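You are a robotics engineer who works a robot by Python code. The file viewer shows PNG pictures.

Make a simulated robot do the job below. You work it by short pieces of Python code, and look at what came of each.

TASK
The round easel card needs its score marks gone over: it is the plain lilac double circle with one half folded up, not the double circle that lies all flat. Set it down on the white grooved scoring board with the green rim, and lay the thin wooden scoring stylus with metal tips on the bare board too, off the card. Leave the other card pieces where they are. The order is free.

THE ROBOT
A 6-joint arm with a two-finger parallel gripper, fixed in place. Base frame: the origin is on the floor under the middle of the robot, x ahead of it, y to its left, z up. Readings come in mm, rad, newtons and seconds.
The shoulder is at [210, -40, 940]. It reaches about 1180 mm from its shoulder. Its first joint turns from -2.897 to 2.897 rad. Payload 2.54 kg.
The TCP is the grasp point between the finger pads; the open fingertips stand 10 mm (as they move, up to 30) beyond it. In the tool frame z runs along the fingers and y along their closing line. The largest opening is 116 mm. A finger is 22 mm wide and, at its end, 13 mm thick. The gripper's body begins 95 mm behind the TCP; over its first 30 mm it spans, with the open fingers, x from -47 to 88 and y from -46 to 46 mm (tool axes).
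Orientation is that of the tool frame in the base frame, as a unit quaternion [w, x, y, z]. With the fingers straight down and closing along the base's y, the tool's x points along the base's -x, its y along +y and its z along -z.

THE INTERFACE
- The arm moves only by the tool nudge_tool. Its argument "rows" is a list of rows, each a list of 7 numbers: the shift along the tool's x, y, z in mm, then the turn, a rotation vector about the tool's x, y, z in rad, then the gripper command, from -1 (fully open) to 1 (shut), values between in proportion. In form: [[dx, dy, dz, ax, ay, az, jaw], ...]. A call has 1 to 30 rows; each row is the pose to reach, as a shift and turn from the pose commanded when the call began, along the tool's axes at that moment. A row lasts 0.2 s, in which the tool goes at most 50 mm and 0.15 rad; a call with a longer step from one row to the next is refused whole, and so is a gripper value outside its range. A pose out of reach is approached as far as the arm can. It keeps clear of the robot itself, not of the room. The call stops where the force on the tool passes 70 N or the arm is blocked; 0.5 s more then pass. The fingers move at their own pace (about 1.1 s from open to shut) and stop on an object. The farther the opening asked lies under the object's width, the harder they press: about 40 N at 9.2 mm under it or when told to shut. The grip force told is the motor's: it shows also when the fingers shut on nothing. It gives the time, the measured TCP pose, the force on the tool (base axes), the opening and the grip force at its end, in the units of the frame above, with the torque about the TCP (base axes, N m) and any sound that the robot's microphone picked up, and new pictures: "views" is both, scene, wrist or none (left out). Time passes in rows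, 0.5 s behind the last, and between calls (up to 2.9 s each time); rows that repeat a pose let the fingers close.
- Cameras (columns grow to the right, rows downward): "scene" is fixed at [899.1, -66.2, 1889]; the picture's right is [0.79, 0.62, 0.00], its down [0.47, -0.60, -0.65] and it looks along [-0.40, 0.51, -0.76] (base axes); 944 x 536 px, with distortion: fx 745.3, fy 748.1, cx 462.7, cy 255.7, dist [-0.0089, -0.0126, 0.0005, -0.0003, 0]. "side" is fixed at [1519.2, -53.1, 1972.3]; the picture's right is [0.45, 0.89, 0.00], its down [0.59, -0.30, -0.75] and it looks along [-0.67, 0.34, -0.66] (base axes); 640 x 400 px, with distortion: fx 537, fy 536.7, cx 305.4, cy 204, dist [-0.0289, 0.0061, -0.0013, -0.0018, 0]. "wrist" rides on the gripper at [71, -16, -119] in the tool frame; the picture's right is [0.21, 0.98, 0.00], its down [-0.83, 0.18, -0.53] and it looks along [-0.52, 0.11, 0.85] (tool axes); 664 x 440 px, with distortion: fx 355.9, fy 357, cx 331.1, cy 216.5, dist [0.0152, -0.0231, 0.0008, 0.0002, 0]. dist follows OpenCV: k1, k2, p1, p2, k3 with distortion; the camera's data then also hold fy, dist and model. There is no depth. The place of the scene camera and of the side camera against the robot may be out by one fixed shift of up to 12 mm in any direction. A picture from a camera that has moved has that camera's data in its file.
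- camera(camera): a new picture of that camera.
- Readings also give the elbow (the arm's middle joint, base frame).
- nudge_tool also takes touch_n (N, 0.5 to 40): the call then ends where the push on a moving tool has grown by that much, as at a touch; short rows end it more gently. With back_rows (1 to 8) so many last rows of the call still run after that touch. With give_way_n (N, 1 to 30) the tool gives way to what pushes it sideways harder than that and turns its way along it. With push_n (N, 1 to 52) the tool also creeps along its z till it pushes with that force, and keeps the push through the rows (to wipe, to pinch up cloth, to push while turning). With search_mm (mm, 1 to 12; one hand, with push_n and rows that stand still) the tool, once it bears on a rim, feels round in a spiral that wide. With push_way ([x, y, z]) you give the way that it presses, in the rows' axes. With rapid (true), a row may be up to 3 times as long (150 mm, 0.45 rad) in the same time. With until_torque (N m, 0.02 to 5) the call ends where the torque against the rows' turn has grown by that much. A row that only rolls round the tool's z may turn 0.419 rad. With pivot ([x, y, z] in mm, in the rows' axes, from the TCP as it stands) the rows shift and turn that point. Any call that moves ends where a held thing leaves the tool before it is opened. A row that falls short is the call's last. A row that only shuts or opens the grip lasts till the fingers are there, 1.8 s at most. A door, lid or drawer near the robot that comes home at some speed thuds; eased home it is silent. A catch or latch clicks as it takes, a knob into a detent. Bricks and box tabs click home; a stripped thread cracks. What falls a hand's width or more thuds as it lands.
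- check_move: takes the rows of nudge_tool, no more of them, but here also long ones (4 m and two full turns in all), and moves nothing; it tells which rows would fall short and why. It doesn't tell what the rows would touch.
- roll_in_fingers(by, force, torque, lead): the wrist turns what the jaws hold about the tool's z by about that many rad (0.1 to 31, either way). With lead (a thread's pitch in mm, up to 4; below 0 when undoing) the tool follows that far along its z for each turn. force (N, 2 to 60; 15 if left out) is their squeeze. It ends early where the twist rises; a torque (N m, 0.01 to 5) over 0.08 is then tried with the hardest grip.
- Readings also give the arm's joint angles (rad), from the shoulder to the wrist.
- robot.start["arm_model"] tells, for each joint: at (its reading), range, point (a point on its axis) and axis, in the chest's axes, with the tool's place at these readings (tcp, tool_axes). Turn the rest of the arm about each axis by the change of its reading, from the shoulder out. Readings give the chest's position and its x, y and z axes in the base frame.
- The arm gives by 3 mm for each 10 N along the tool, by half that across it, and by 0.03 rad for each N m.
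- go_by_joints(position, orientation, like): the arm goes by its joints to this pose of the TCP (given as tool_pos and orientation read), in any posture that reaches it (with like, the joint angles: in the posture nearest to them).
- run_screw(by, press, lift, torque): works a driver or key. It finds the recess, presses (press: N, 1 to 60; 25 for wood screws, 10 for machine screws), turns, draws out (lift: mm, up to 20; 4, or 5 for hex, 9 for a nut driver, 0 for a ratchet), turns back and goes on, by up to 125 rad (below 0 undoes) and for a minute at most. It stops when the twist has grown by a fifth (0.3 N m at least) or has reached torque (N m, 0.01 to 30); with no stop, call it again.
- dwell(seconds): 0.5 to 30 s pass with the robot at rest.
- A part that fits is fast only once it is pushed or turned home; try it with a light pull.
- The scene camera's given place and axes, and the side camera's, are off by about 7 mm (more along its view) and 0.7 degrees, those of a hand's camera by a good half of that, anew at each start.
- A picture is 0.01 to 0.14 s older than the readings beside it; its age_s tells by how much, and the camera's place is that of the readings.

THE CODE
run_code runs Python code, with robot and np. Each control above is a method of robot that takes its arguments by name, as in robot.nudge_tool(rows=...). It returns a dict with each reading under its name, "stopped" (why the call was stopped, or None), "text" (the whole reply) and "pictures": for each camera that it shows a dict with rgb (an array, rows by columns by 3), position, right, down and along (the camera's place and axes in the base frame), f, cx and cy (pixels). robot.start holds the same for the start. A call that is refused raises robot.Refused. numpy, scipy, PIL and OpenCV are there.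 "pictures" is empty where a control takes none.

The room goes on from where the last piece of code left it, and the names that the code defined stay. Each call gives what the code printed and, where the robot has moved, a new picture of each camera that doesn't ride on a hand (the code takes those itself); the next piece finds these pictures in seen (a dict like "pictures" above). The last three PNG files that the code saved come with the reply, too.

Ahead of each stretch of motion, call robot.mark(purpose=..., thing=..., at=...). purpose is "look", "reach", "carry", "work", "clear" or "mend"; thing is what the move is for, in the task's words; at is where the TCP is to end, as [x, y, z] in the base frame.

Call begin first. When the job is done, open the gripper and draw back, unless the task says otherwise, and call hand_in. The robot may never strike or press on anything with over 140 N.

Request:
begin()

```text
The code runs in /workdir/runs/start0.
time: 0.0
tool_pos: [42.8, 521.9, 1072.2]
orientation: [0.0, 0.001, 1.0, 0.0]
ft_force: [-0.3, -0.1, 0.2]
torque: [0.01, -0.03, 0.03]
finger_gap: 115.9
gripper_force: 0.1
joint angles: [-1.862, 0.216, 0.0, 1.714, 0.0, 1.571, 1.862]
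elbow: [181.7, 48.7, 1373.3]
chest position: [210.2, 2.0, 939.9]
chest axes: [[1.0, 0.0004, -0.0003], [-0.0004, 1.0, -0.0011], [0.0003, 0.0011, 1.0]]
at 0 s; pictures: scene, side
```

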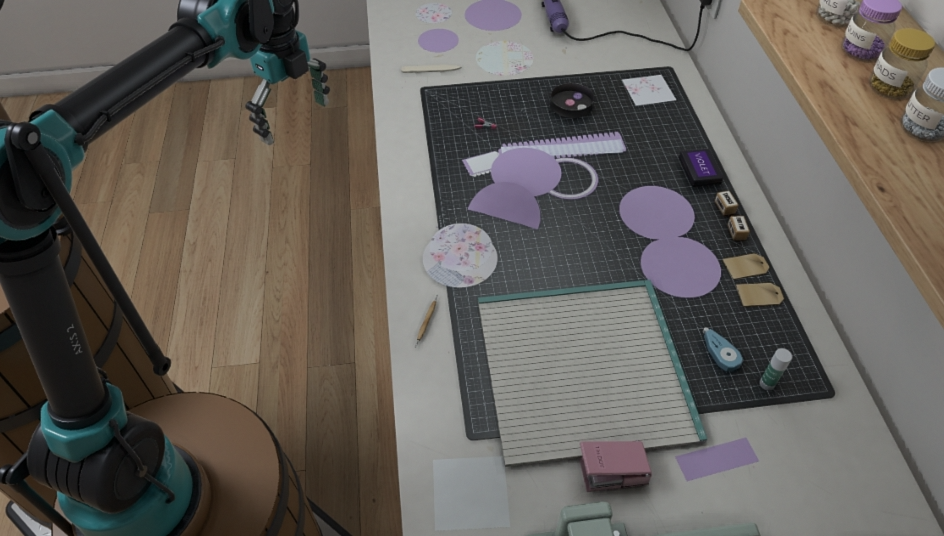

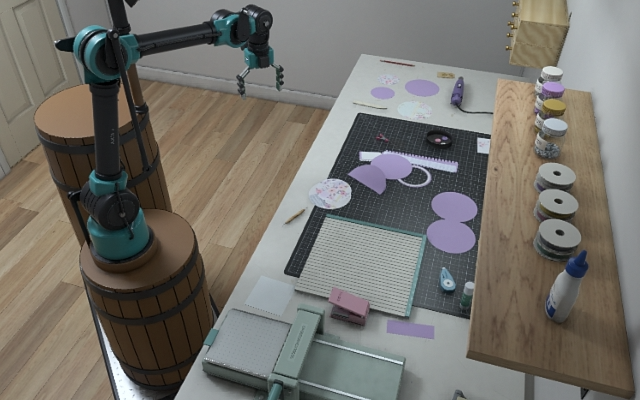

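```python
import numpy as np, cv2, json
from PIL import Image
s=robot.start
print(s.keys())
for k,v in s.items():
    if k not in('pictures',): print(k, v)
for k,p in s['pictures'].items():
    print(k,{a:(b if a!='rgb' else b.shape) for a,b in p.items()})
def crop(rgb,box,sc,name):
    im=Image.fromarray(rgb).crop(box); im=im.resize((im.width*sc,im.height*sc),Image.BICUBIC); im.save(name)
crop(s['pictures']['scene']['rgb'],(400,110,740,370),4,'a.png')
crop(s['pictures']['side']['rgb'],(270,120,490,330),5,'b.png')
w=robot.camera(camera='wrist')
print(w.keys()); print({a:(b if a!='rgb' else b.shape) for a,b in w['pictures']['wrist'].items()})
Image.fromarray(w['pictures']['wrist']['rgb']).save('c.png')
```

```text
dict_keys(['stopped', 'text', 'time', 'tool_pos', 'orientation', 'ft_force', 'torque', 'finger_gap', 'gripper_force', 'joint angles', 'elbow', 'chest position', 'chest axes', 'pictures', 'arm_model'])
stopped None
text time: 0.0
tool_pos: [42.8, 521.9, 1072.2]
orientation: [0.0, 0.001, 1.0, 0.0]
ft_force: [-0.3, -0.1, 0.2]
torque: [0.01, -0.03, 0.03]
finger_gap: 115.9
gripper_force: 0.1
joint angles: [-1.862, 0.216, 0.0, 1.714, 0.0, 1.571, 1.862]
elbow: [181.7, 48.7, 1373.3]
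chest position: [210.2, 2.0, 939.9]
chest axes: [[1.0, 0.0004, -0.0003], [-0.0004, 1.0, -0.0011], [0.0003, 0.0011, 1.0]]
time 0.0
tool_pos [42.8, 521.9, 1072.2]
orientation [0.0, 0.001, 1.0, 0.0]
ft_force [-0.3, -0.1, 0.2]
torque [0.01, -0.03, 0.03]
finger_gap 115.9
gripper_force 0.1
joint angles [-1.862, 0.216, 0.0, 1.714, 0.0, 1.571, 1.862]
elbow [181.7, 48.7, 1373.3]
chest position [210.2, 2.0, 939.9]
chest axes [[1.0, 0.0004, -0.0003], [-0.0004, 1.0, -0.0011], [0.0003, 0.0011, 1.0]]
arm_model {'at': [-1.86209, 0.21712, 0.0, 1.71444, -0.00087, 1.5701, 1.86227], 'range': [[-2.86234, 2.86234], [-0.90757, 1.46608], [0.0, 0.0], [0.48869, 2.9147], [-2.86234, 2.86234], [-2.00713, 2.00713], [-3.00197, 3.00197]], 'point': [[-0.2, -40.9, -159.3], [-0.3, -41.1, 0.7], [-8.6, -13.7, 131.2], [-28.0, 50.3, 435.6], [-140.2, 424.6, 379.5], [-168.9, 520.4, 379.6], [-168.9, 520.5, 314.6]], 'axis': [[0.0003, 0.0011, -1.0], [0.0, 0.0, 0.0], [0.0, 0.0, 0.0], [0.0, 0.0, 0.0], [-0.2872, 0.9579, 0.001], [-0.9579, -0.2872, -0.0015], [0.0009, 0.0021, -1.0]], 'slides': [False, False, False, False, False, False, False], 'tcp': [-168.7, 520.9, 134.6], 'tool_axes': [[-1.0, 0.0002, -0.0009], [0.0002, 1.0, 0.0021], [0.0009, 0.0021, -1.0]]}
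scene {'position': array([ 899.1,  -66.2, 1889. ]), 'right': array([0.7866, 0.6175, 0.    ]), 'down': array([ 0.4699, -0.5986, -0.6488]), 'along': array([-0.4006,  0.5103, -0.761 ]), 'f': 745.3, 'cx': 462.7, 'cy': 255.7, 'fy': 748.1, 'dist': array([-0.0089, -0.0126,  0.0005, -0.0003,  0.    ]), 'model': 'radial', 'age_s': 0.121, 'rgb': (536, 944, 3)}
wrist {'position': array([ -30.2,  508.4, 1189.4]), 'right': array([-0.2148,  0.9766,  0.0017]), 'down': array([0.8264, 0.1808, 0.5334]), 'along': array([ 0.5206,  0.116 , -0.8458]), 'f': 355.9, 'cx': 331.1, 'cy': 216.5, 'fy': 357.0, 'dist': array([ 0.0152, -0.0231,  0.0008,  0.0002,  0.    ]), 'model': 'radial', 'age_s': 0.14, 'rgb': (440, 664, 3)}
side {'position': array([1519.2,  -53.1, 1972.3]), 'right': array([0.4498, 0.8932, 0.    ]), 'down': array([ 0.5922, -0.2982, -0.7486]), 'along': array([-0.6686,  0.3367, -0.663 ]), 'f': 537.0, 'cx': 305.4, 'cy': 204.0, 'fy': 536.7, 'dist': array([-0.0289,  0.0061, -0.0013, -0.0018,  0.    ]), 'model': 'radial', 'age_s': 0.134, 'rgb': (400, 640, 3)}
dict_keys(['stopped', 'text', 'taken', 'pictures'])
{'position': array([ -30.2,  508.4, 1189.4]), 'right': array([-0.2148,  0.9766,  0.0017]), 'down': array([0.8264, 0.1808, 0.5334]), 'along': array([ 0.5206,  0.116 , -0.8458]), 'f': 355.9, 'cx': 331.1, 'cy': 216.5, 'fy': 357.0, 'dist': array([ 0.0152, -0.0231,  0.0008,  0.0002,  0.    ]), 'model': 'radial', 'age_s': 0.14, 'rgb': (440, 664, 3)}
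at 0 s; pictures: a.png, b.png, c.png
```

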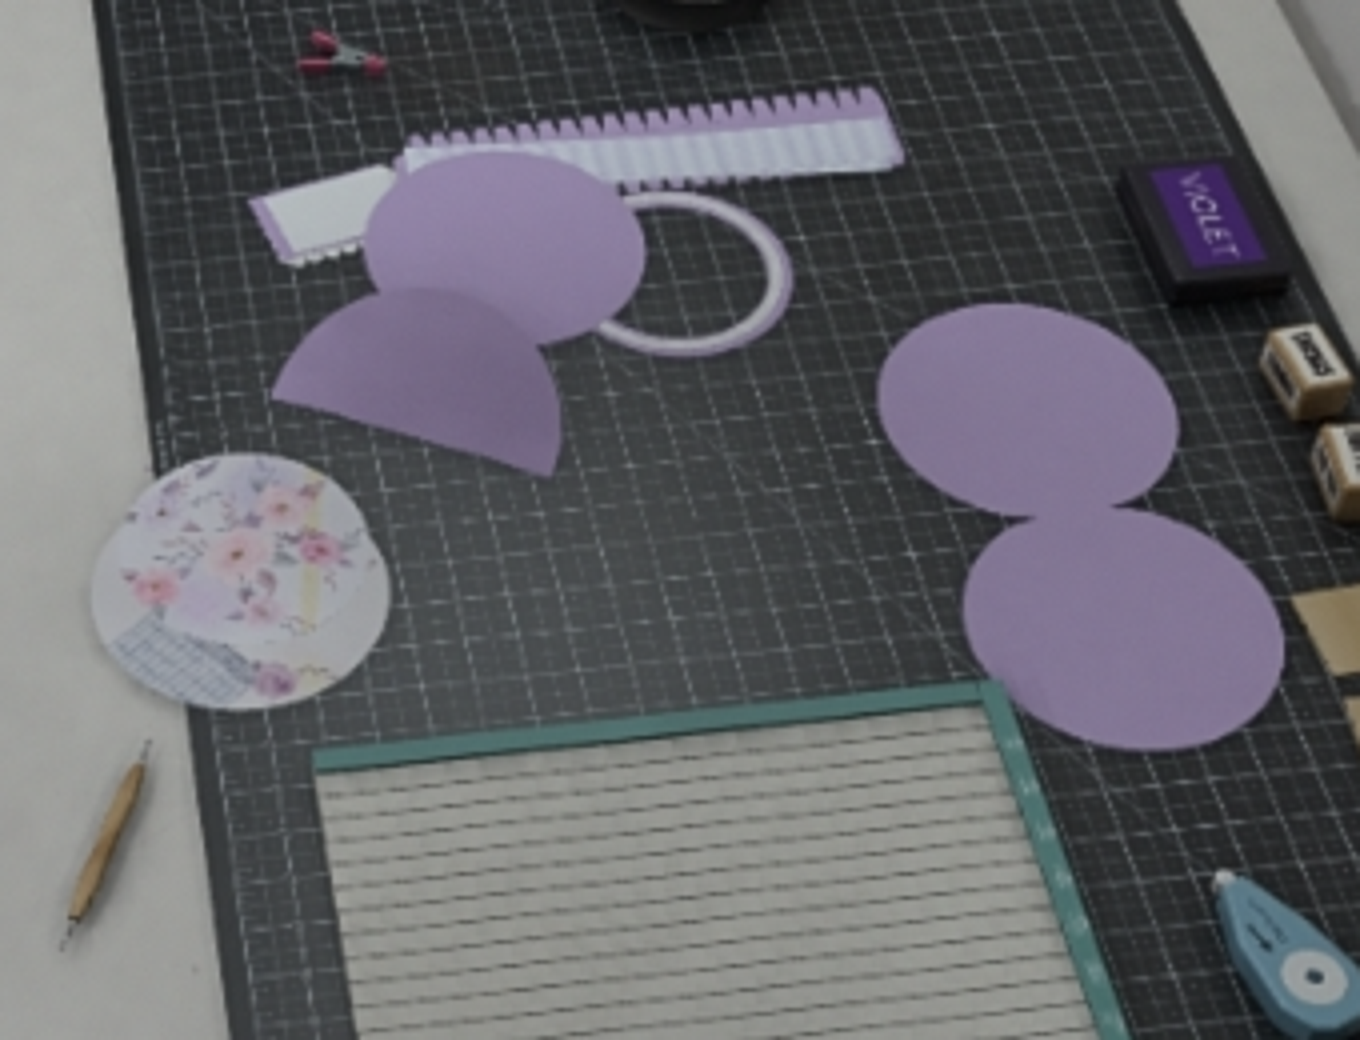

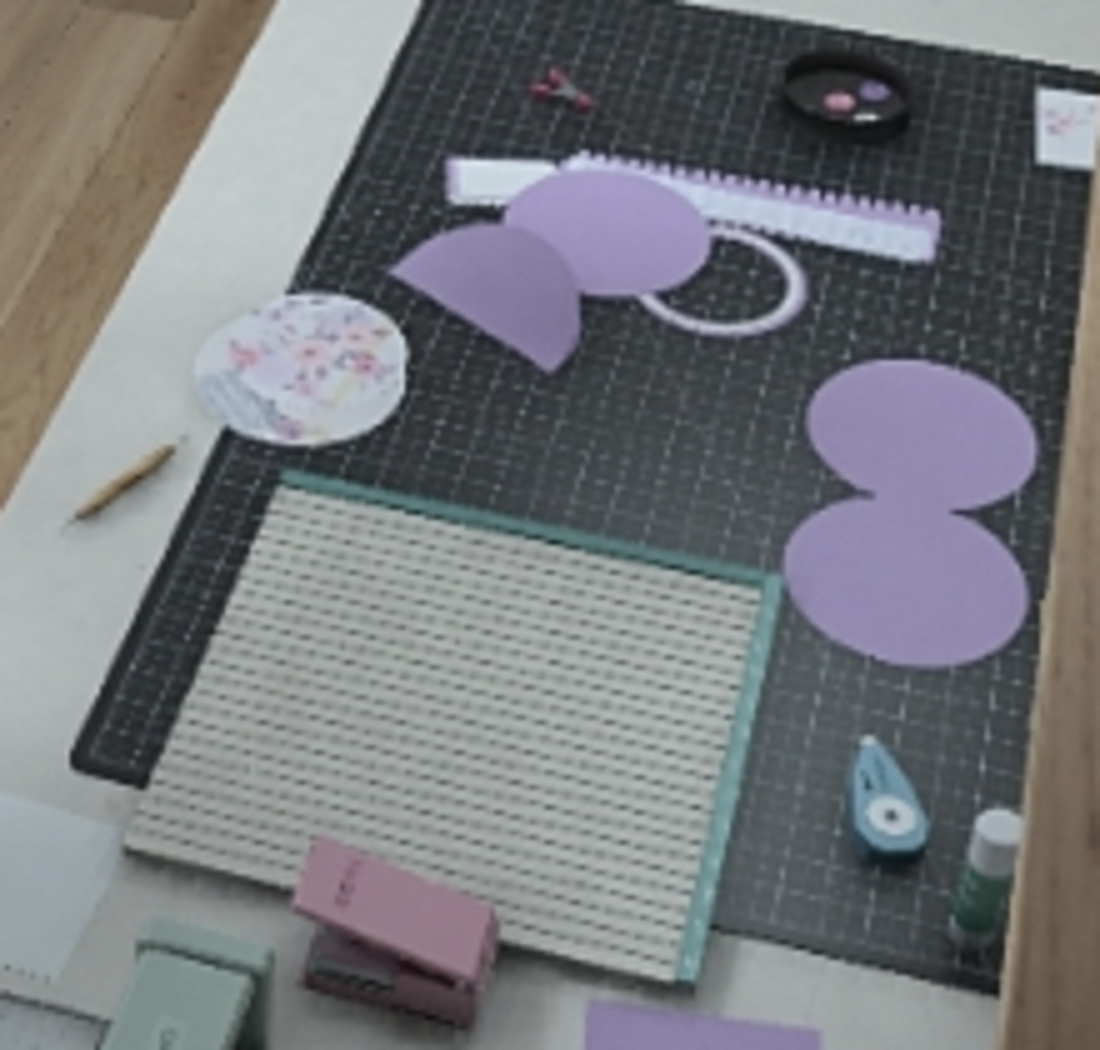

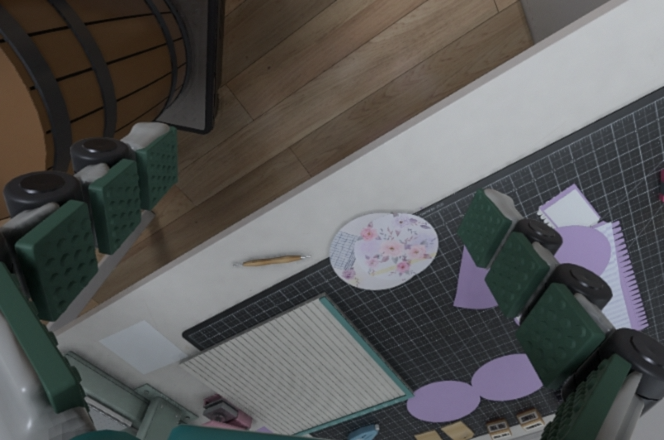

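```python
P0={'scene':s['pictures']['scene'],'side':s['pictures']['side'],'wrist':w['pictures']['wrist']}
def KD(p): return np.array([[p['f'],0,p['cx']],[0,p['fy'],p['cy']],[0,0,1.]]), np.array(p['dist'],float)
def Rm(p):
    R=np.array([p['right'],p['down'],p['along']],float)
    u,_,vt=np.linalg.svd(R); return u@vt
def ray(p,uv):
    K,D=KD(p); n=cv2.undistortPoints(np.array([[uv]],float),K,D)[0,0]
    d=Rm(p).T@np.array([n[0],n[1],1]); return np.array(p['position'],float), d/np.linalg.norm(d)
def proj(p,X):
    K,D=KD(p); X=np.atleast_2d(np.array(X,float)); Xc=(X-p['position'])@Rm(p).T
    return cv2.projectPoints(Xc,np.zeros(3),np.zeros(3),K,D)[0][:,0]
def onz(p,uv,z):
    o,d=ray(p,uv); return o+d*(z-o[2])/d[2]
def tri(obs):
    A=np.zeros((3,3));b=np.zeros(3);rs=[]
    for p,uv in obs:
        o,d=ray(p,uv); M=np.eye(3)-np.outer(d,d); A+=M; b+=M@o; rs.append((o,M))
    X=np.linalg.solve(A,b); return X,[round(float(np.linalg.norm(M@(X-o))),1) for o,M in rs]
np.set_printoptions(precision=1,suppress=True)
crop(P0['scene']['rgb'],(450,125,630,245),8,'a.png')
crop(P0['side']['rgb'],(335,140,465,205),10,'b.png')
crop(P0['wrist']['rgb'],(160,170,664,440),3,'c.png')
```

```text
at 0 s; pictures: a.png, b.png, c.png
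```

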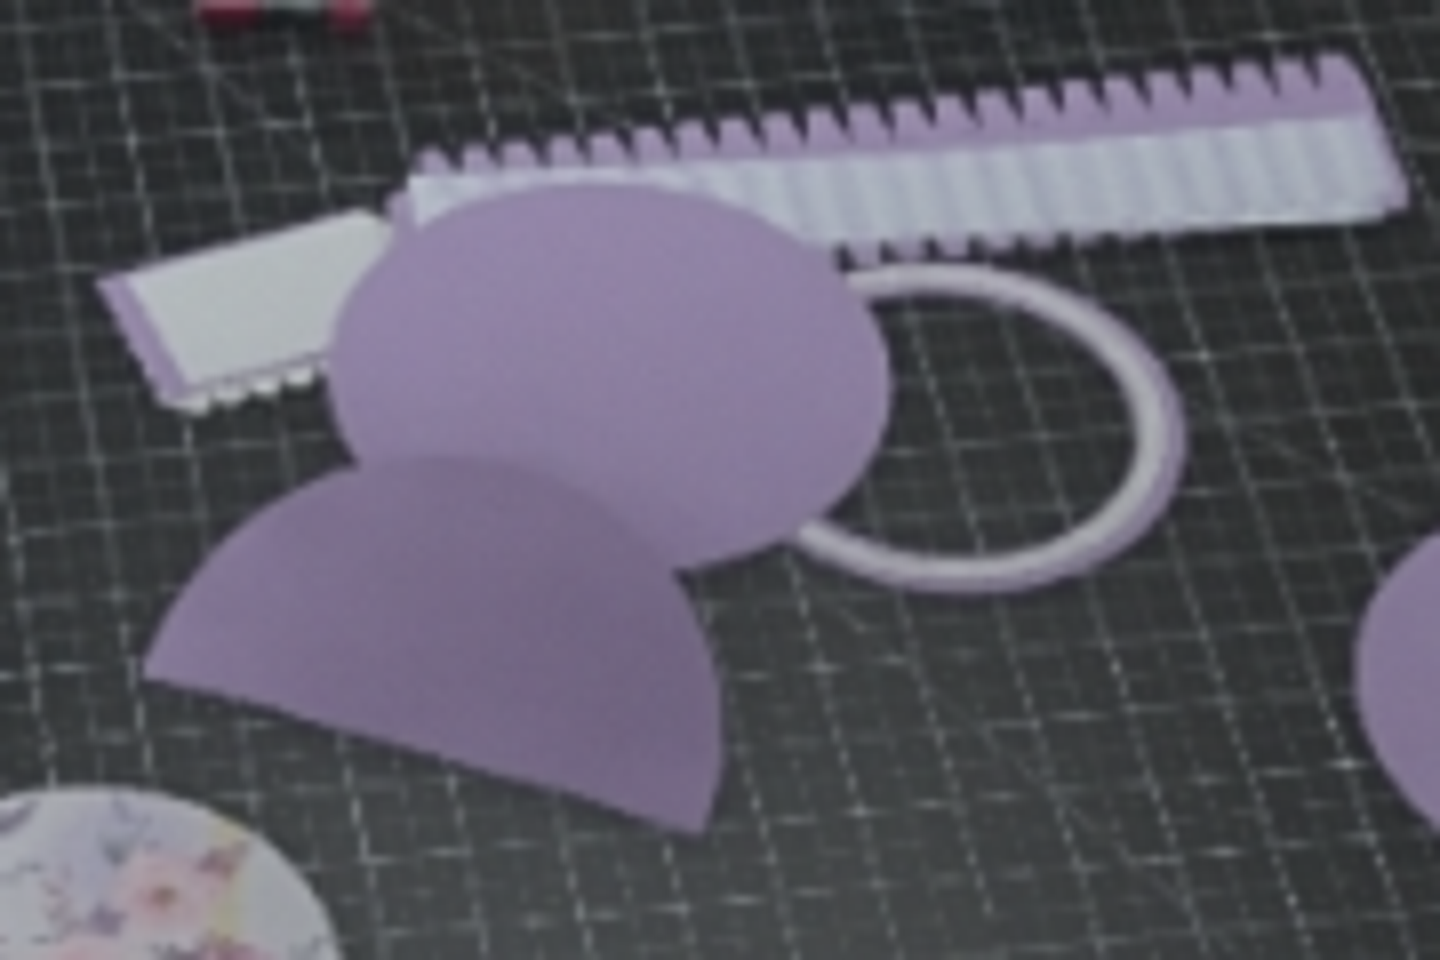

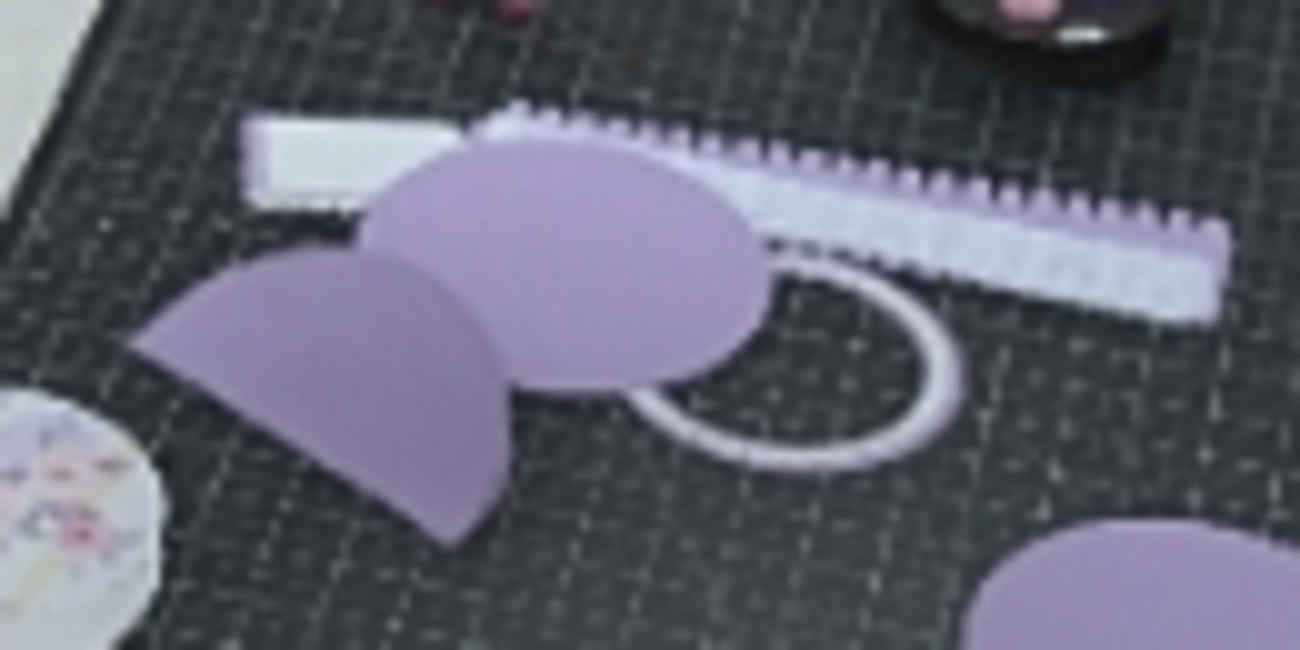

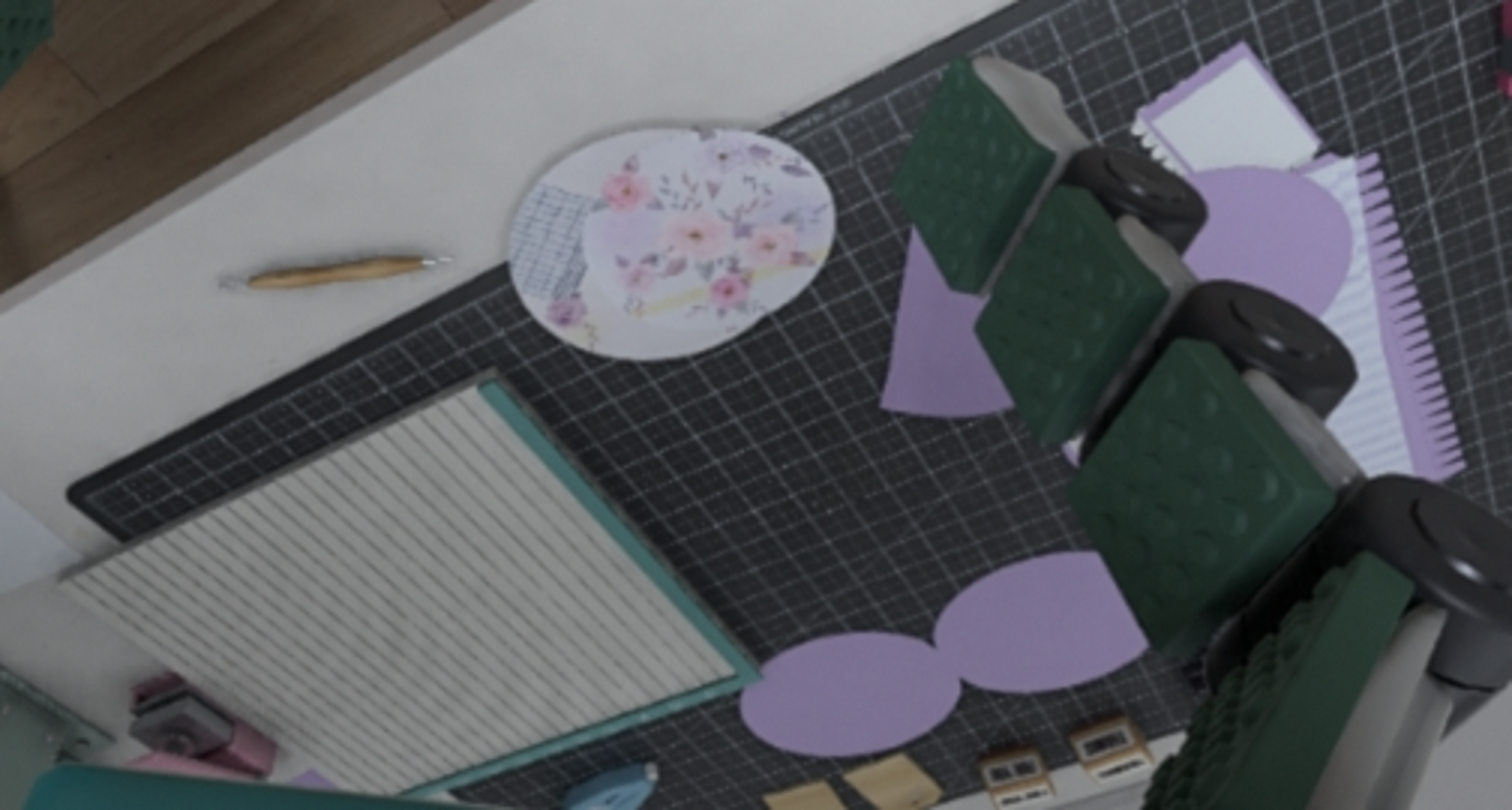

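```python
def cs(u,v): return (450+(u+.5)/8-.5,125+(v+.5)/8-.5)
def cd(u,v): return (335+(u+.5)/10-.5,140+(v+.5)/10-.5)
def cw(u,v): return (160+(u+.5)/3-.5,170+(v+.5)/3-.5)
def cs4(u,v): return (400+(u+.5)/4-.5,110+(v+.5)/4-.5)
def cd5(u,v): return (270+(u+.5)/5-.5,120+(v+.5)/5-.5)
S,D,W=P0['scene'],P0['side'],P0['wrist']
F={
'foldL':[(S,cs(141,677)),(D,cd(123,345))],
'foldR':[(S,cs(703,838)),(D,cd(452,551)),(W,cw(881,408))],
'tagcorner':[(S,cs(95,280)),(D,cd(240,117)),(W,cw(1245,41))],
'stripfar':[(S,cs(1350,55)),(D,cd(1230,222)),(W,cw(1466,466))],
'boardTL':[(S,cs4(313,750)),(D,cd5(282,472)),(W,cw(492,377))],
'boardTR':[(S,cs4(999,680)),(D,cd5(782,577)),(W,cw(762,679))],
'boardBL':[(S,(505,464)),(D,cd5(123,846)),(W,cw(63,578))],
'styl1':[(S,cs4(149,742)),(D,cd5(186,438)),(W,cw(452,259))],
'styl2':[(S,cs4(63,947)),(D,cd5(64,530)),(W,cw(221,285))],
'stylw1':[(S,cs4(140,764)),(D,cd5(172,448)),(W,cw(422,263))],
'stylw2':[(S,cs4(75,918)),(D,cd5(77,519)),(W,cw(250,283))],
'matBL':[(S,(467,439)),(D,cd5(69,766)),(W,cw(66,494))],
'flower':[(S,cs4(234,553)),(D,cd5(311,353)),(W,cw(696,235))],
}
for k,o in F.items():
    print(k,tri(o), 'SD',tri(o[:2])[0], 'SW', tri([o[0],o[-1]])[0] if len(o)>2 else '')
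```

```text
foldL (array([271. , 743.2, 816.4]), [8.9, 8.9]) SD [271.  743.2 816.4] SW 
foldR (array([375.3, 821.9, 758.9]), [18.7, 8.9, 12.2]) SD [406.8 792.7 806.7] SW [380.5 830.7 750.8]
tagcorner (array([120. , 892.3, 756.7]), [20.1, 11.1, 10.9]) SD [173.5 848.9 817.3] SW [121.6 909.6 741.1]
stripfar (array([ 347.7, 1189.7,  757.9]), [19.9, 12.2, 11.4]) SD [ 387.2 1134.7  816.2] SW [ 354.4 1212.2  743.7]
boardTL (array([388.9, 599.7, 771.1]), [20.9, 7.0, 15.3]) SD [420.6 581.1 817.4] SW [392.6 603.9 766.2]
boardTR (array([623.1, 834.3, 774.2]), [18.6, 8.8, 13.1]) SD [643.5 807.5 818.6] SW [630.4 842.1 767.1]
boardBL (array([621.7, 368.6, 765.6]), [18.7, 5.5, 14.1]) SD [641.1 361.5 802.4] SW [624.8 370.7 762.6]
styl1 (array([320. , 563.3, 761.4]), [19.7, 6.6, 14.0]) SD [354.2 545.7 807. ] SW [322.8 567.  757. ]
styl2 (array([362.5, 450.5, 761.5]), [19.7, 4.4, 15.7]) SD [391.9 440.6 800.7] SW [364.1 452.5 759.5]
stylw1 (array([325.4, 549.4, 762.4]), [20.2, 6.1, 14.9]) SD [359.1 533.2 807.3] SW [328.  552.8 758.5]
stylw2 (array([357.3, 464.2, 762.1]), [20.6, 6.1, 14.8]) SD [388.  452.5 803.3] SW [359.  467.3 760.2]
matBL (array([546.4, 368.5, 759.6]), [17.5, 4.6, 13.4]) SD [566.2 362.5 792.7] SW [548.5 370.5 757.5]
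flower (array([279., 682., 760.]), [18.8, 6.7, 13.7]) SD [313.2 660.6 805.1] SW [282.1 687.2 753.7]
at 0 s; pictures: none, as the robot has not moved
```

```python
crop(S['rgb'],(220,0,380,160),7,'a.png')
crop(D['rgb'],(215,0,315,110),9,'b.png')
crop(W['rgb'],(0,90,664,440),2,'c.png')
from scipy.optimize import least_squares
from scipy.spatial.transform import Rotation as Rot
def adj(p,d):
    q=dict(p); R=Rm(p)@Rot.from_rotvec(d[3:6]).as_matrix().T
    q['position']=np.array(p['position'])+d[:3]; q['right'],q['down'],q['along']=R; return q
names=list(F)
plane={'tagcorner':3,'stripfar':3,'styl1':4,'styl2':4,'stylw1':4,'stylw2':4,'matBL':2,'flower':3,'boardTL':12,'boardTR':12,'boardBL':9}
def res(x):
    sh=x[:3]; cams={id(S):adj(S,np.r_[x[3:6]+sh,x[6:9]]),id(D):adj(D,np.r_[x[9:12]+sh,x[12:15]]),id(W):adj(W,x[15:21])}
    z0=x[21]; pts=x[22:].reshape(-1,3)
    r=[sh/6,x[3:6]/5,x[6:9]/0.008,x[9:12]/5,x[12:15]/0.008,x[15:18]/2.5,x[18:21]/0.005]
    for n,X in zip(names,pts):
        for p,uv in F[n]: r.append((proj(cams[id(p)],X)[0]-uv)/0.6)
        if n in plane: r.append([(X[2]-z0-plane[n])/3])
    return np.concatenate(r)
x0=np.r_[np.zeros(21),758,np.concatenate([tri(F[n])[0] for n in names])]
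o=least_squares(res,x0,x_scale='jac')
x=o.x; print(o.cost); print(x[:3],x[3:6],x[6:9]*57.3,x[9:12],x[12:15]*57.3,x[15:18],x[18:21]*57.3,x[21])
for n,X in zip(names,x[22:].reshape(-1,3)): print(n,X)
cov=np.linalg.inv(o.jac.T@o.jac); print(np.sqrt(np.diag(cov))[21:28])
```

```text
11.368608141792997
[-2.8 -5.3 -1.9] [-2.8 -4.7 -0.9] [-0.6  0.4  0.5] [ 0.8  1.  -0.5] [-0.1  0.1 -0. ] [0.5 0.9 0.3] [-0.  -0.3  0. ] 759.3801263800871
foldL [220.5 760.  766.7]
foldR [365.4 808.1 761.7]
tagcorner [113.7 875.  762.9]
stripfar [ 338.1 1169.9  760.9]
boardTL [380.  588.7 772.2]
boardTR [611.8 822.6 774. ]
boardBL [614.3 359.1 766.4]
styl1 [311.9 552.3 763. ]
styl2 [355.  439.6 762.8]
stylw1 [317.3 538.4 763.9]
stylw2 [349.6 453.9 763.5]
matBL [538.9 358.6 760.6]
flower [270.3 669.1 763. ]
[4.4 5.7 6.3 8.2 3.4 4.1 4.6]
at 0 s; pictures: a.png, b.png, c.png
```

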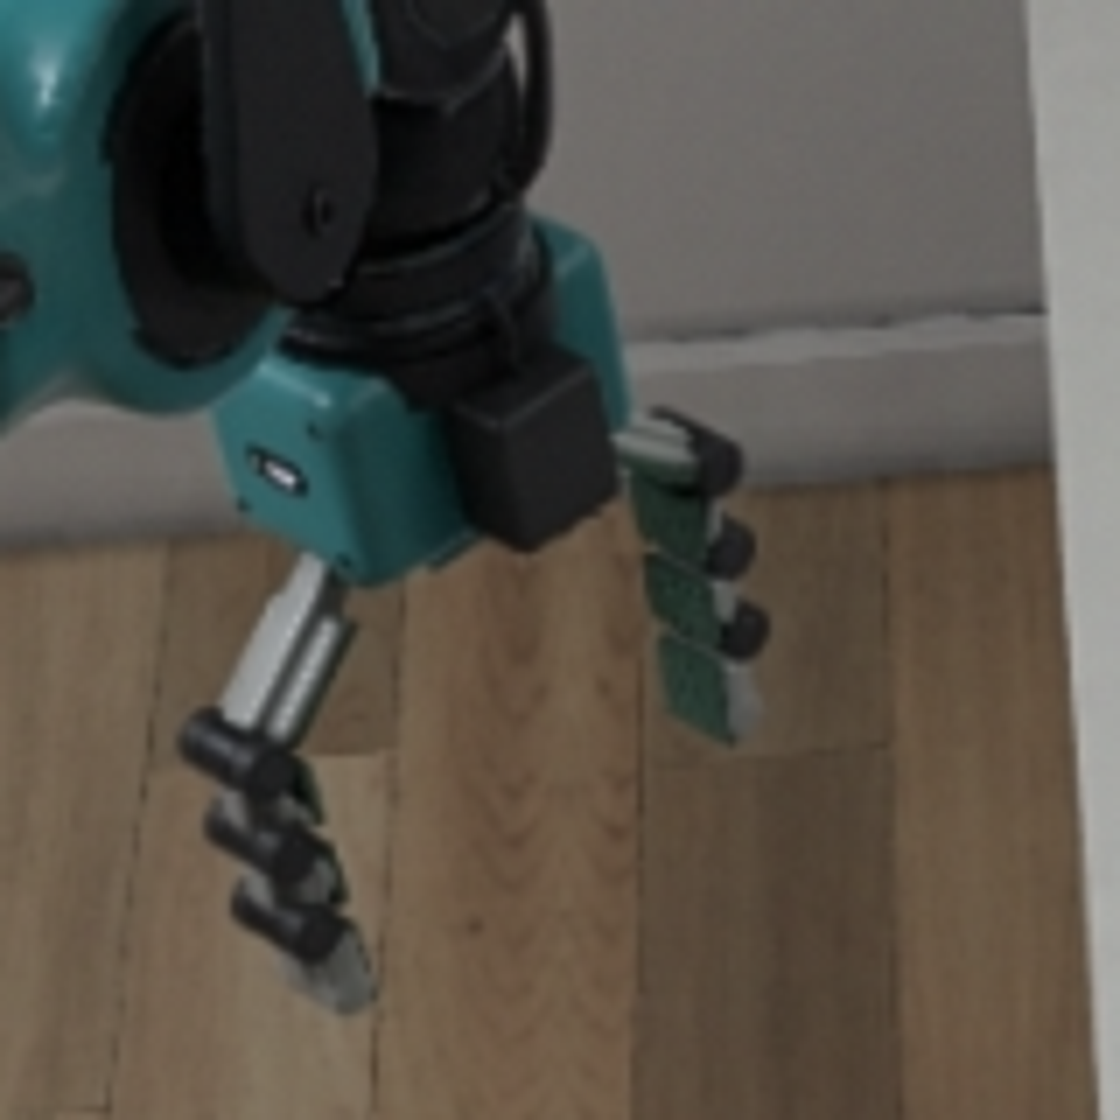

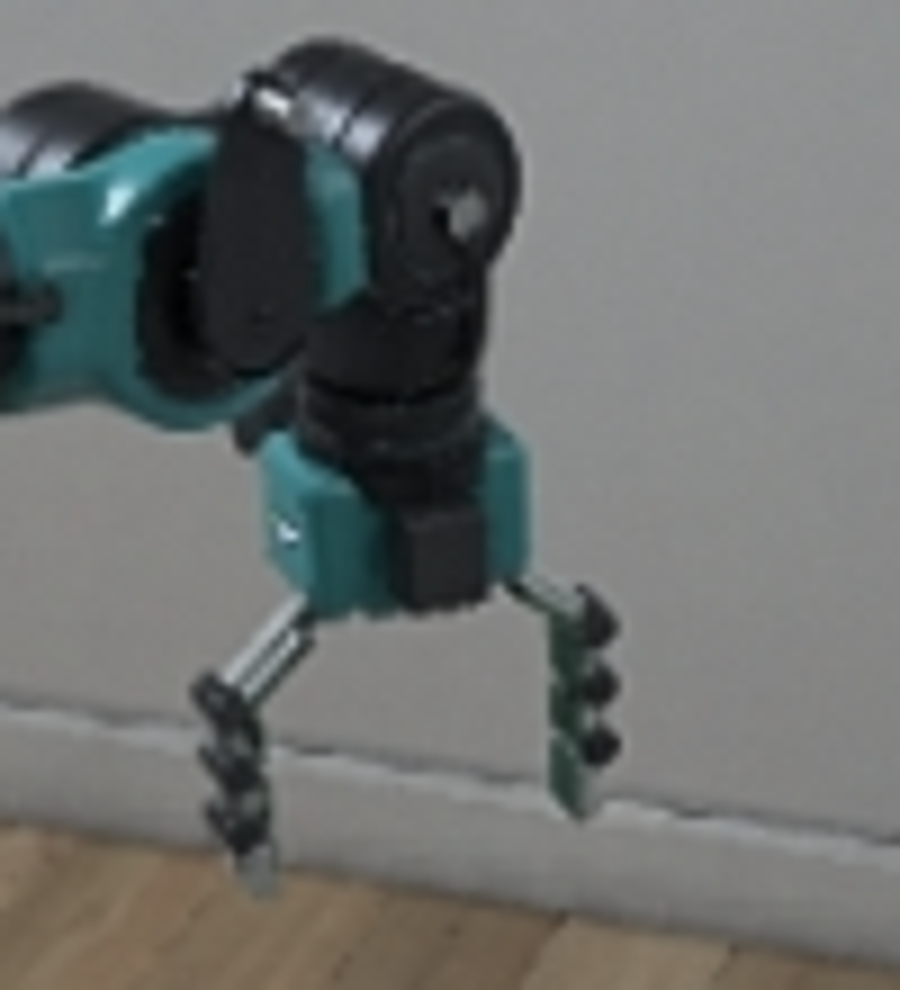

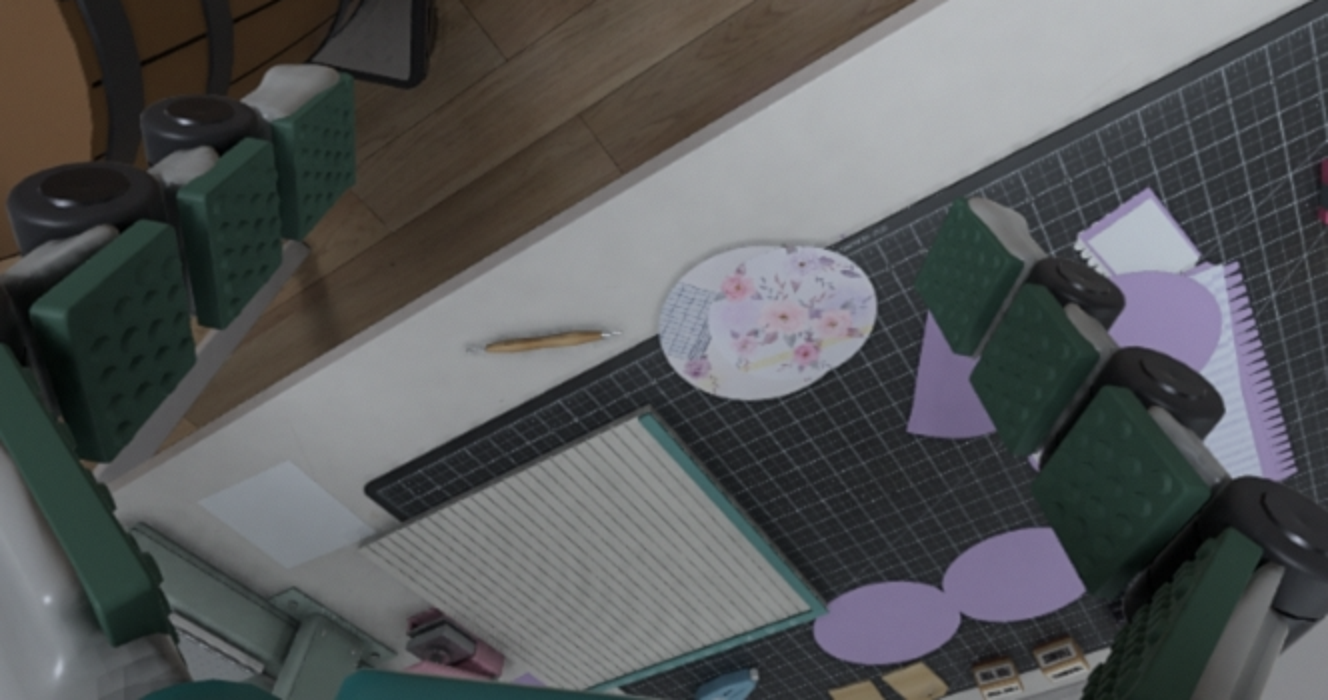

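```python
sh=x[:3]; Sc=adj(S,np.r_[x[3:6]+sh,x[6:9]]); Dc=adj(D,np.r_[x[9:12]+sh,x[12:15]]); Wc=adj(W,x[15:21])
dS=np.r_[x[3:6]+sh,x[6:9]]; dD=np.r_[x[9:12]+sh,x[12:15]]
def top(p,box,z,sc=2):
    xs=np.arange(box[0],box[1],1/sc); ys=np.arange(box[3],box[2],-1/sc)
    X,Y=np.meshgrid(xs,ys); uv=proj(p,np.c_[X.ravel(),Y.ravel(),np.full(X.size,z)]).astype(np.float32).reshape(X.shape+(2,))
    im=cv2.remap(p['rgb'],uv[...,0],uv[...,1],cv2.INTER_CUBIC)
    im=np.ascontiguousarray(im)
    for gx in range(int(np.ceil(box[0]/50))*50,int(box[1]),50):
        cv2.line(im,(int((gx-box[0])*sc),0),(int((gx-box[0])*sc),12),(255,255,0),1); cv2.putText(im,str(gx),(int((gx-box[0])*sc)-12,24),0,.4,(255,255,0))
    for gy in range(int(np.ceil(box[2]/50))*50,int(box[3]),50):
        cv2.line(im,(0,int((box[3]-gy)*sc)),(12,int((box[3]-gy)*sc)),(255,255,0),1); cv2.putText(im,str(gy),(14,int((box[3]-gy)*sc)+4),0,.4,(255,255,0))
    return im
Image.fromarray(top(Sc,(50,950,250,1250),762,1.3)).save('a.png')
eS=[cs(*q) for q in [(170,615),(210,555),(270,500),(358,465),(440,455),(520,468),(600,505),(677,572),(710,650),(722,730),(716,790)]]
eD=[cd(*q) for q in [(170,308),(230,270),(300,246),(357,248),(430,278),(480,330),(508,385),(512,450),(490,510)]]
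eW=[cw(*q) for q in [(920,415),(960,418),(1005,410)]]
def semi(v,t):
    c=np.array([v[0],v[1],762.]); a=np.array([np.cos(v[2]),np.sin(v[2]),0]); b=np.array([-a[1],a[0],0])
    u=b*np.cos(v[3])+np.array([0,0,1])*np.sin(v[3])
    return c+v[4]*np.cos(t)[:,None]*a+v[5]*np.sin(t)[:,None]*u
T=np.linspace(0,np.pi,600)
def r2(v):
    r=[]; C=semi(v,T)
    for p,e in((Sc,eS),(Dc,eD),(Wc,eW)):
        uv=proj(p,C); r+= [np.min(np.linalg.norm(uv-q,axis=1)) for q in e]
    for p,l,rr in((Sc,cs(141,677),cs(703,838)),(Dc,cd(123,345),cd(452,551))):
        uv=proj(p,C[[-1,0]]); r+=list(uv[0]-l)+list(uv[1]-rr)
    r.append((v[4]-v[5])/3)
    return np.array(r)
for a0 in (0.3,0.8,1.3):
    o2=least_squares(r2,[293,784,0.32,a0,76,76],diff_step=1e-3); print(o2.cost,o2.x,np.degrees(o2.x[2:4]))
eB=[cs(*q) for q in [(358,463),(330,370),(355,285),(420,225),(500,192),(600,183),(700,197),(800,245),(860,300),(891,380),(865,470),(795,530),(700,567)]]
pb=np.array([onz(Sc,q,763) for q in eB])
o3=least_squares(lambda v:np.linalg.norm(pb[:,:2]-v[:2],axis=1)-v[2],[250,900,76]); print(o3.x,o3.fun)
```

```text
3.267558013414536 [291.  786.5   0.3   0.5  78.   80.6] [16.7 28.5]
3.263979578966154 [291.  786.6   0.3   0.5  78.   80.5] [16.8 28.7]
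3.2612859361732047 [291.  786.6   0.3   0.5  77.9  80.4] [16.8 28.8]
[247.6 930.4  76.8] [ 0.1 -1.3 -0.2  0.7  1.2  0.1 -0.1 -1.2 -0.4  0.2  0.5 -0.1  0.4]
at 0 s; pictures: a.png
```

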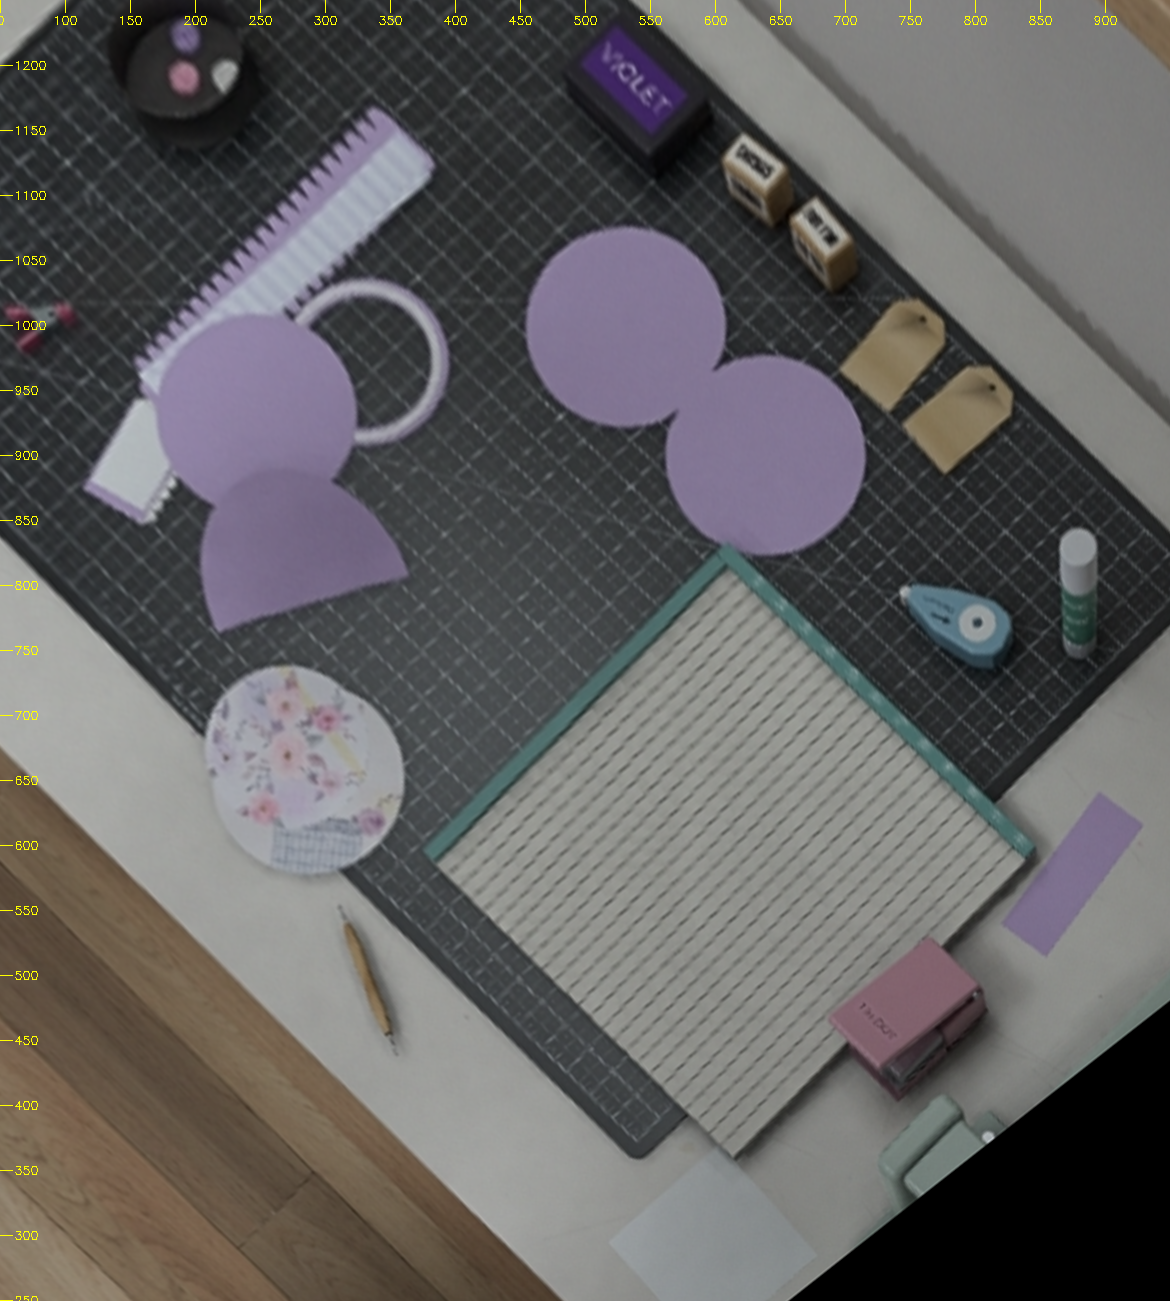

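```python
from scipy.spatial.transform import Slerp
from scipy.interpolate import CubicSpline, PchipInterpolator
def Rq(q): return Rot.from_quat([q[1],q[2],q[3],q[0]]).as_matrix()
def Rdown(az):
    a=np.radians(az); xx=np.array([np.cos(a),np.sin(a),0]); zz=np.array([0,0,-1.]); return np.c_[xx,np.cross(zz,xx),zz]
def jaw(g): return float(np.clip(1-2*g/116,-1,1))
cur={'p':np.array(s['tool_pos'],float),'R':Rq(s['orientation']),'g':116}
def row(p,R,g,b=None):
    b=b or cur
    return [float(v) for v in np.r_[b['R'].T@(np.array(p)-b['p']),Rot.from_matrix(b['R'].T@R).as_rotvec(),jaw(g)]]
def plan(wps,vmax=42,wmax=0.13,nmin=3,b=None):
    """wps: list of (p,R,g); smooth path through them with eased ends"""
    b=b or cur
    W_=[(b['p'],b['R'],b['g'])]+[(np.array(p,float),R,g) for p,R,g in wps]
    d=[max(np.linalg.norm(W_[i+1][0]-W_[i][0])/vmax,Rot.from_matrix(W_[i][1].T@W_[i+1][1]).magnitude()/wmax,1e-3) for i in range(len(W_)-1)]
    t=np.r_[0,np.cumsum(d)]
    ps=PchipInterpolator(t,np.array([q[0] for q in W_])); sl=Slerp(t,Rot.from_matrix([q[1] for q in W_]))
    n=max(nmin,int(np.ceil(t[-1]))+1)
    while True:
        v=np.minimum(1,np.minimum((np.arange(n)+.7)/2.5,(n-np.arange(n)-.5)/3)); u=np.clip(np.cumsum(v)/v.sum()*t[-1],0,t[-1])
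        Ps=np.vstack([b['p'],ps(u)]); Rs=[b['R']]+list(sl(u).as_matrix())
        dp=np.linalg.norm(np.diff(Ps,axis=0),axis=1).max(); dr=max(Rot.from_matrix(Rs[i].T@Rs[i+1]).magnitude() for i in range(n))
        if dp<=min(49,vmax*1.15) and dr<=min(0.147,wmax*1.12): break
        n+=1
    gs=np.interp(u,t,[q[2] for q in W_])
    return [(Ps[i+1],Rs[i+1],gs[i]) for i in range(n)]
LOG=[]
def show(r): 
    print({k:r.get(k) for k in('stopped','time','tool_pos','ft_force','torque','finger_gap','gripper_force','joint angles')})
def go(poses,views='wrist',**kw):
    r=robot.nudge_tool(rows=[row(*q) for q in poses],views=views,**kw)
    if r['stopped']: cur.update(p=np.array(r['tool_pos'],float),R=Rq(r['orientation']),g=poses[-1][2])
    else: cur.update(p=np.array(poses[-1][0],float),R=poses[-1][1],g=poses[-1][2])
    LOG.append(r); print(r['text']); return r
hov=(np.array([333,496,885.]),Rdown(-69),36)
pl=plan([((200,505,1000),Rdown(-120),70),hov])
print(len(pl)); print(robot.check_move(rows=[row(*q) for q in pl])['text'])
def cardpose(c,ang,th,ph,ta,tr):
    a=np.array([np.cos(np.radians(ang)),np.sin(np.radians(ang)),0]); b=np.array([-a[1],a[0],0]); th=np.radians(th); ph=np.radians(ph)
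    u=b*np.cos(th)+np.array([0,0,1])*np.sin(th); z=np.cos(ph)*a-np.sin(ph)*u; xx=np.sin(ph)*a+np.cos(ph)*u
    return np.array(c)+ta*a+tr*u, np.c_[xx,np.cross(z,xx),z]
for th,ph in((45,30),(40,30),(35,30),(45,40),(55,45),(40,20)):
    p,R=cardpose((291,786.6,762),16.8,th,ph,-45,72)
    rr=robot.check_move(rows=[row(*hov),row((400,650,950),Rdown(-20),36),row(p+[0,-30,80],R,30),row(p,R,30)])
    print(th,ph,p,np.linalg.norm(p-245*R[:,2]-[210,-40,940]),rr['text'])
```

```text
16
every row is in reach
45 30 [233.2 822.3 812.9] 908.2814444192494 would fall short: row 3, 4 (row 3: joint 6 at its end (1 is at the shoulder); short by 51.0 mm and 1.134 rad; another posture of the arm reaches the last pose)
40 30 [232.  826.4 808.3] 920.3447299781564 would fall short: row 3, 4 (row 3: joint 6 at its end (1 is at the shoulder); short by 49.0 mm and 1.047 rad; another posture of the arm reaches the last pose)
35 30 [230.9 830.1 803.3] 931.4992530377208 would fall short: row 3, 4 (row 3: joint 6 at its end (1 is at the shoulder); short by 46.0 mm and 0.977 rad; no clear posture reaches the last pose from here; it does with the tool turned by [0.087, 0.052, 0.244] rad about the base axes)
45 40 [233.2 822.3 812.9] 934.075129806156 would fall short: row 3, 4 (row 3: joint 6 at its end (1 is at the shoulder); short by 51.0 mm and 1.152 rad; no clear posture reaches the last pose from here; it does with the tool turned by [0.122, 0.0, 0.227] rad about the base axes)
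55 45 [236.  813.1 821. ] 914.15294094558 would fall short: row 3, 4 (row 3: joint 6 at its end (1 is at the shoulder); short by 53.0 mm and 1.274 rad; another posture of the arm reaches the last pose)
40 20 [232.  826.4 808.3] 891.61787501979 would fall short: row 3, 4 (row 3: joint 6 at its end (1 is at the shoulder); short by 49.0 mm and 1.047 rad; another posture of the arm reaches the last pose)
at 0 s; pictures: scene, side
```

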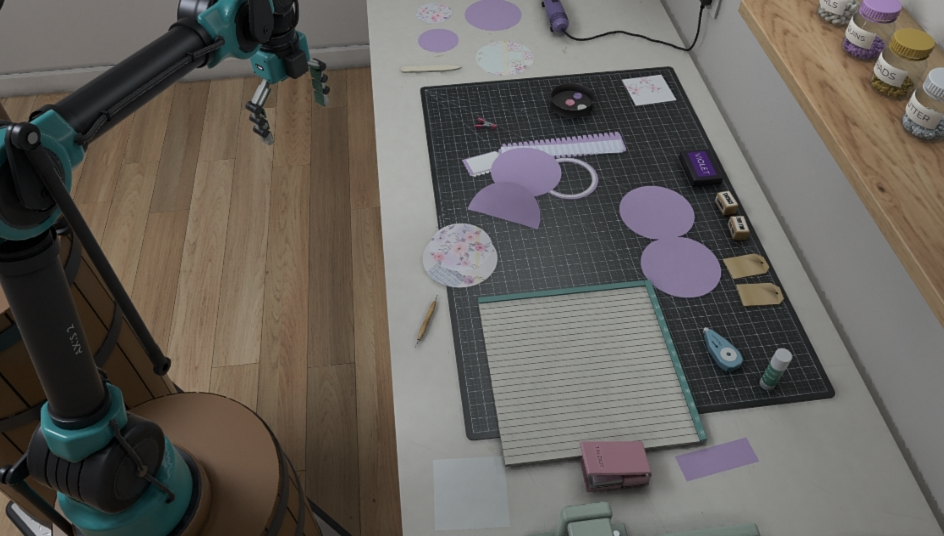

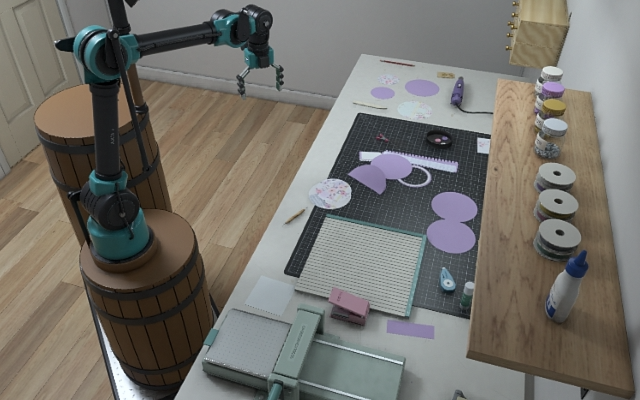

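```python
SH=np.array([210,-39,940.])
def ik(p,R):
    wv=np.array(p)-245*R[:,2]-SH; az=np.arctan2(wv[1],wv[0]); rh=np.hypot(wv[0],wv[1]); d=np.linalg.norm(wv)
    L1,L2=445.,494.
    ce=(L1**2+L2**2-d*d)/(2*L1*L2)
    if abs(ce)>1: return None
    el=np.arccos(ce); e1=np.arctan2(wv[2],rh)+np.arccos((L1**2+d*d-L2**2)/(2*L1*d))
    h=np.array([np.cos(az),np.sin(az),0]); E=L1*(np.cos(e1)*h+np.sin(e1)*np.array([0,0,1])); f=(wv-E)/L2
    z=R[:,2]; q6=np.arccos(f@z); zp=z-f*(f@z); zp/=np.linalg.norm(zp)
    dn=np.array([0,0,-1.])+f*f[2]; dn/=np.linalg.norm(dn); q5=np.arctan2(np.cross(dn,zp)@f,dn@zp)
    fp=f-z*(f@z); q7=np.arctan2(fp@R[:,1],-fp@R[:,0])
    return np.round([-az,np.pi/2-e1,el,q5,q6,q7,d],2)
np.set_printoptions(precision=2,suppress=True)
print(ik(cur['p'],cur['R'])); print(ik(*hov[:2])); print(ik((680,649,800),Rdown(-45)))
def unwrap(rows):
    prev=np.zeros(3); out=[]
    for r in rows:
        v=np.array(r[3:6]); n=np.linalg.norm(v); c=[v]
        if n>1e-6: c.append(v-2*np.pi*v/n)
        v=min(c,key=lambda q:np.linalg.norm(q-prev)); prev=v; out.append(r[:3]+[float(t) for t in v]+r[6:])
    return out
for th,ph in((45,30),(40,30),(35,20),(45,35),(55,45),(40,20)):
    p,R=cardpose((291,786.6,762),16.8,th,ph,-45,72)
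    rows=unwrap([row(*hov),row((400,650,950),Rdown(-20),36),row((300,700,950),Rdown(40),36),row(p+[0,-30,80],R,30),row(p,R,30)])
    print(th,ph,ik(p,R),robot.check_move(rows=rows)['text'])
```

```text
[ -1.86   0.21   1.67   0.     1.45   1.86 696.31]
[ -1.34   0.27   1.33   0.     1.06  -0.59 580.91]
[ -0.97   0.95   2.21   0.     1.26  -1.38 839.8 ]
45 30 [ -1.8    1.34   2.62  -1.13   1.75  -2.04 907.31] every row is in reach
40 30 [ -1.8    1.41   2.73  -1.15   1.81  -2.15 919.37] every row is in reach
35 20 [ -1.82   1.36   2.56  -1.3    1.72  -2.14 899.88] every row is in reach
45 35 [ -1.79   1.39   2.74  -1.06   1.82  -2.09 920.35] every row is in reach
55 45 [ -1.76   1.3    2.67  -0.87   1.78  -1.94 913.17] every row is in reach
40 20 [ -1.82   1.32   2.5   -1.28   1.69  -2.04 890.65] every row is in reach
at 0 s; pictures: scene, side
```

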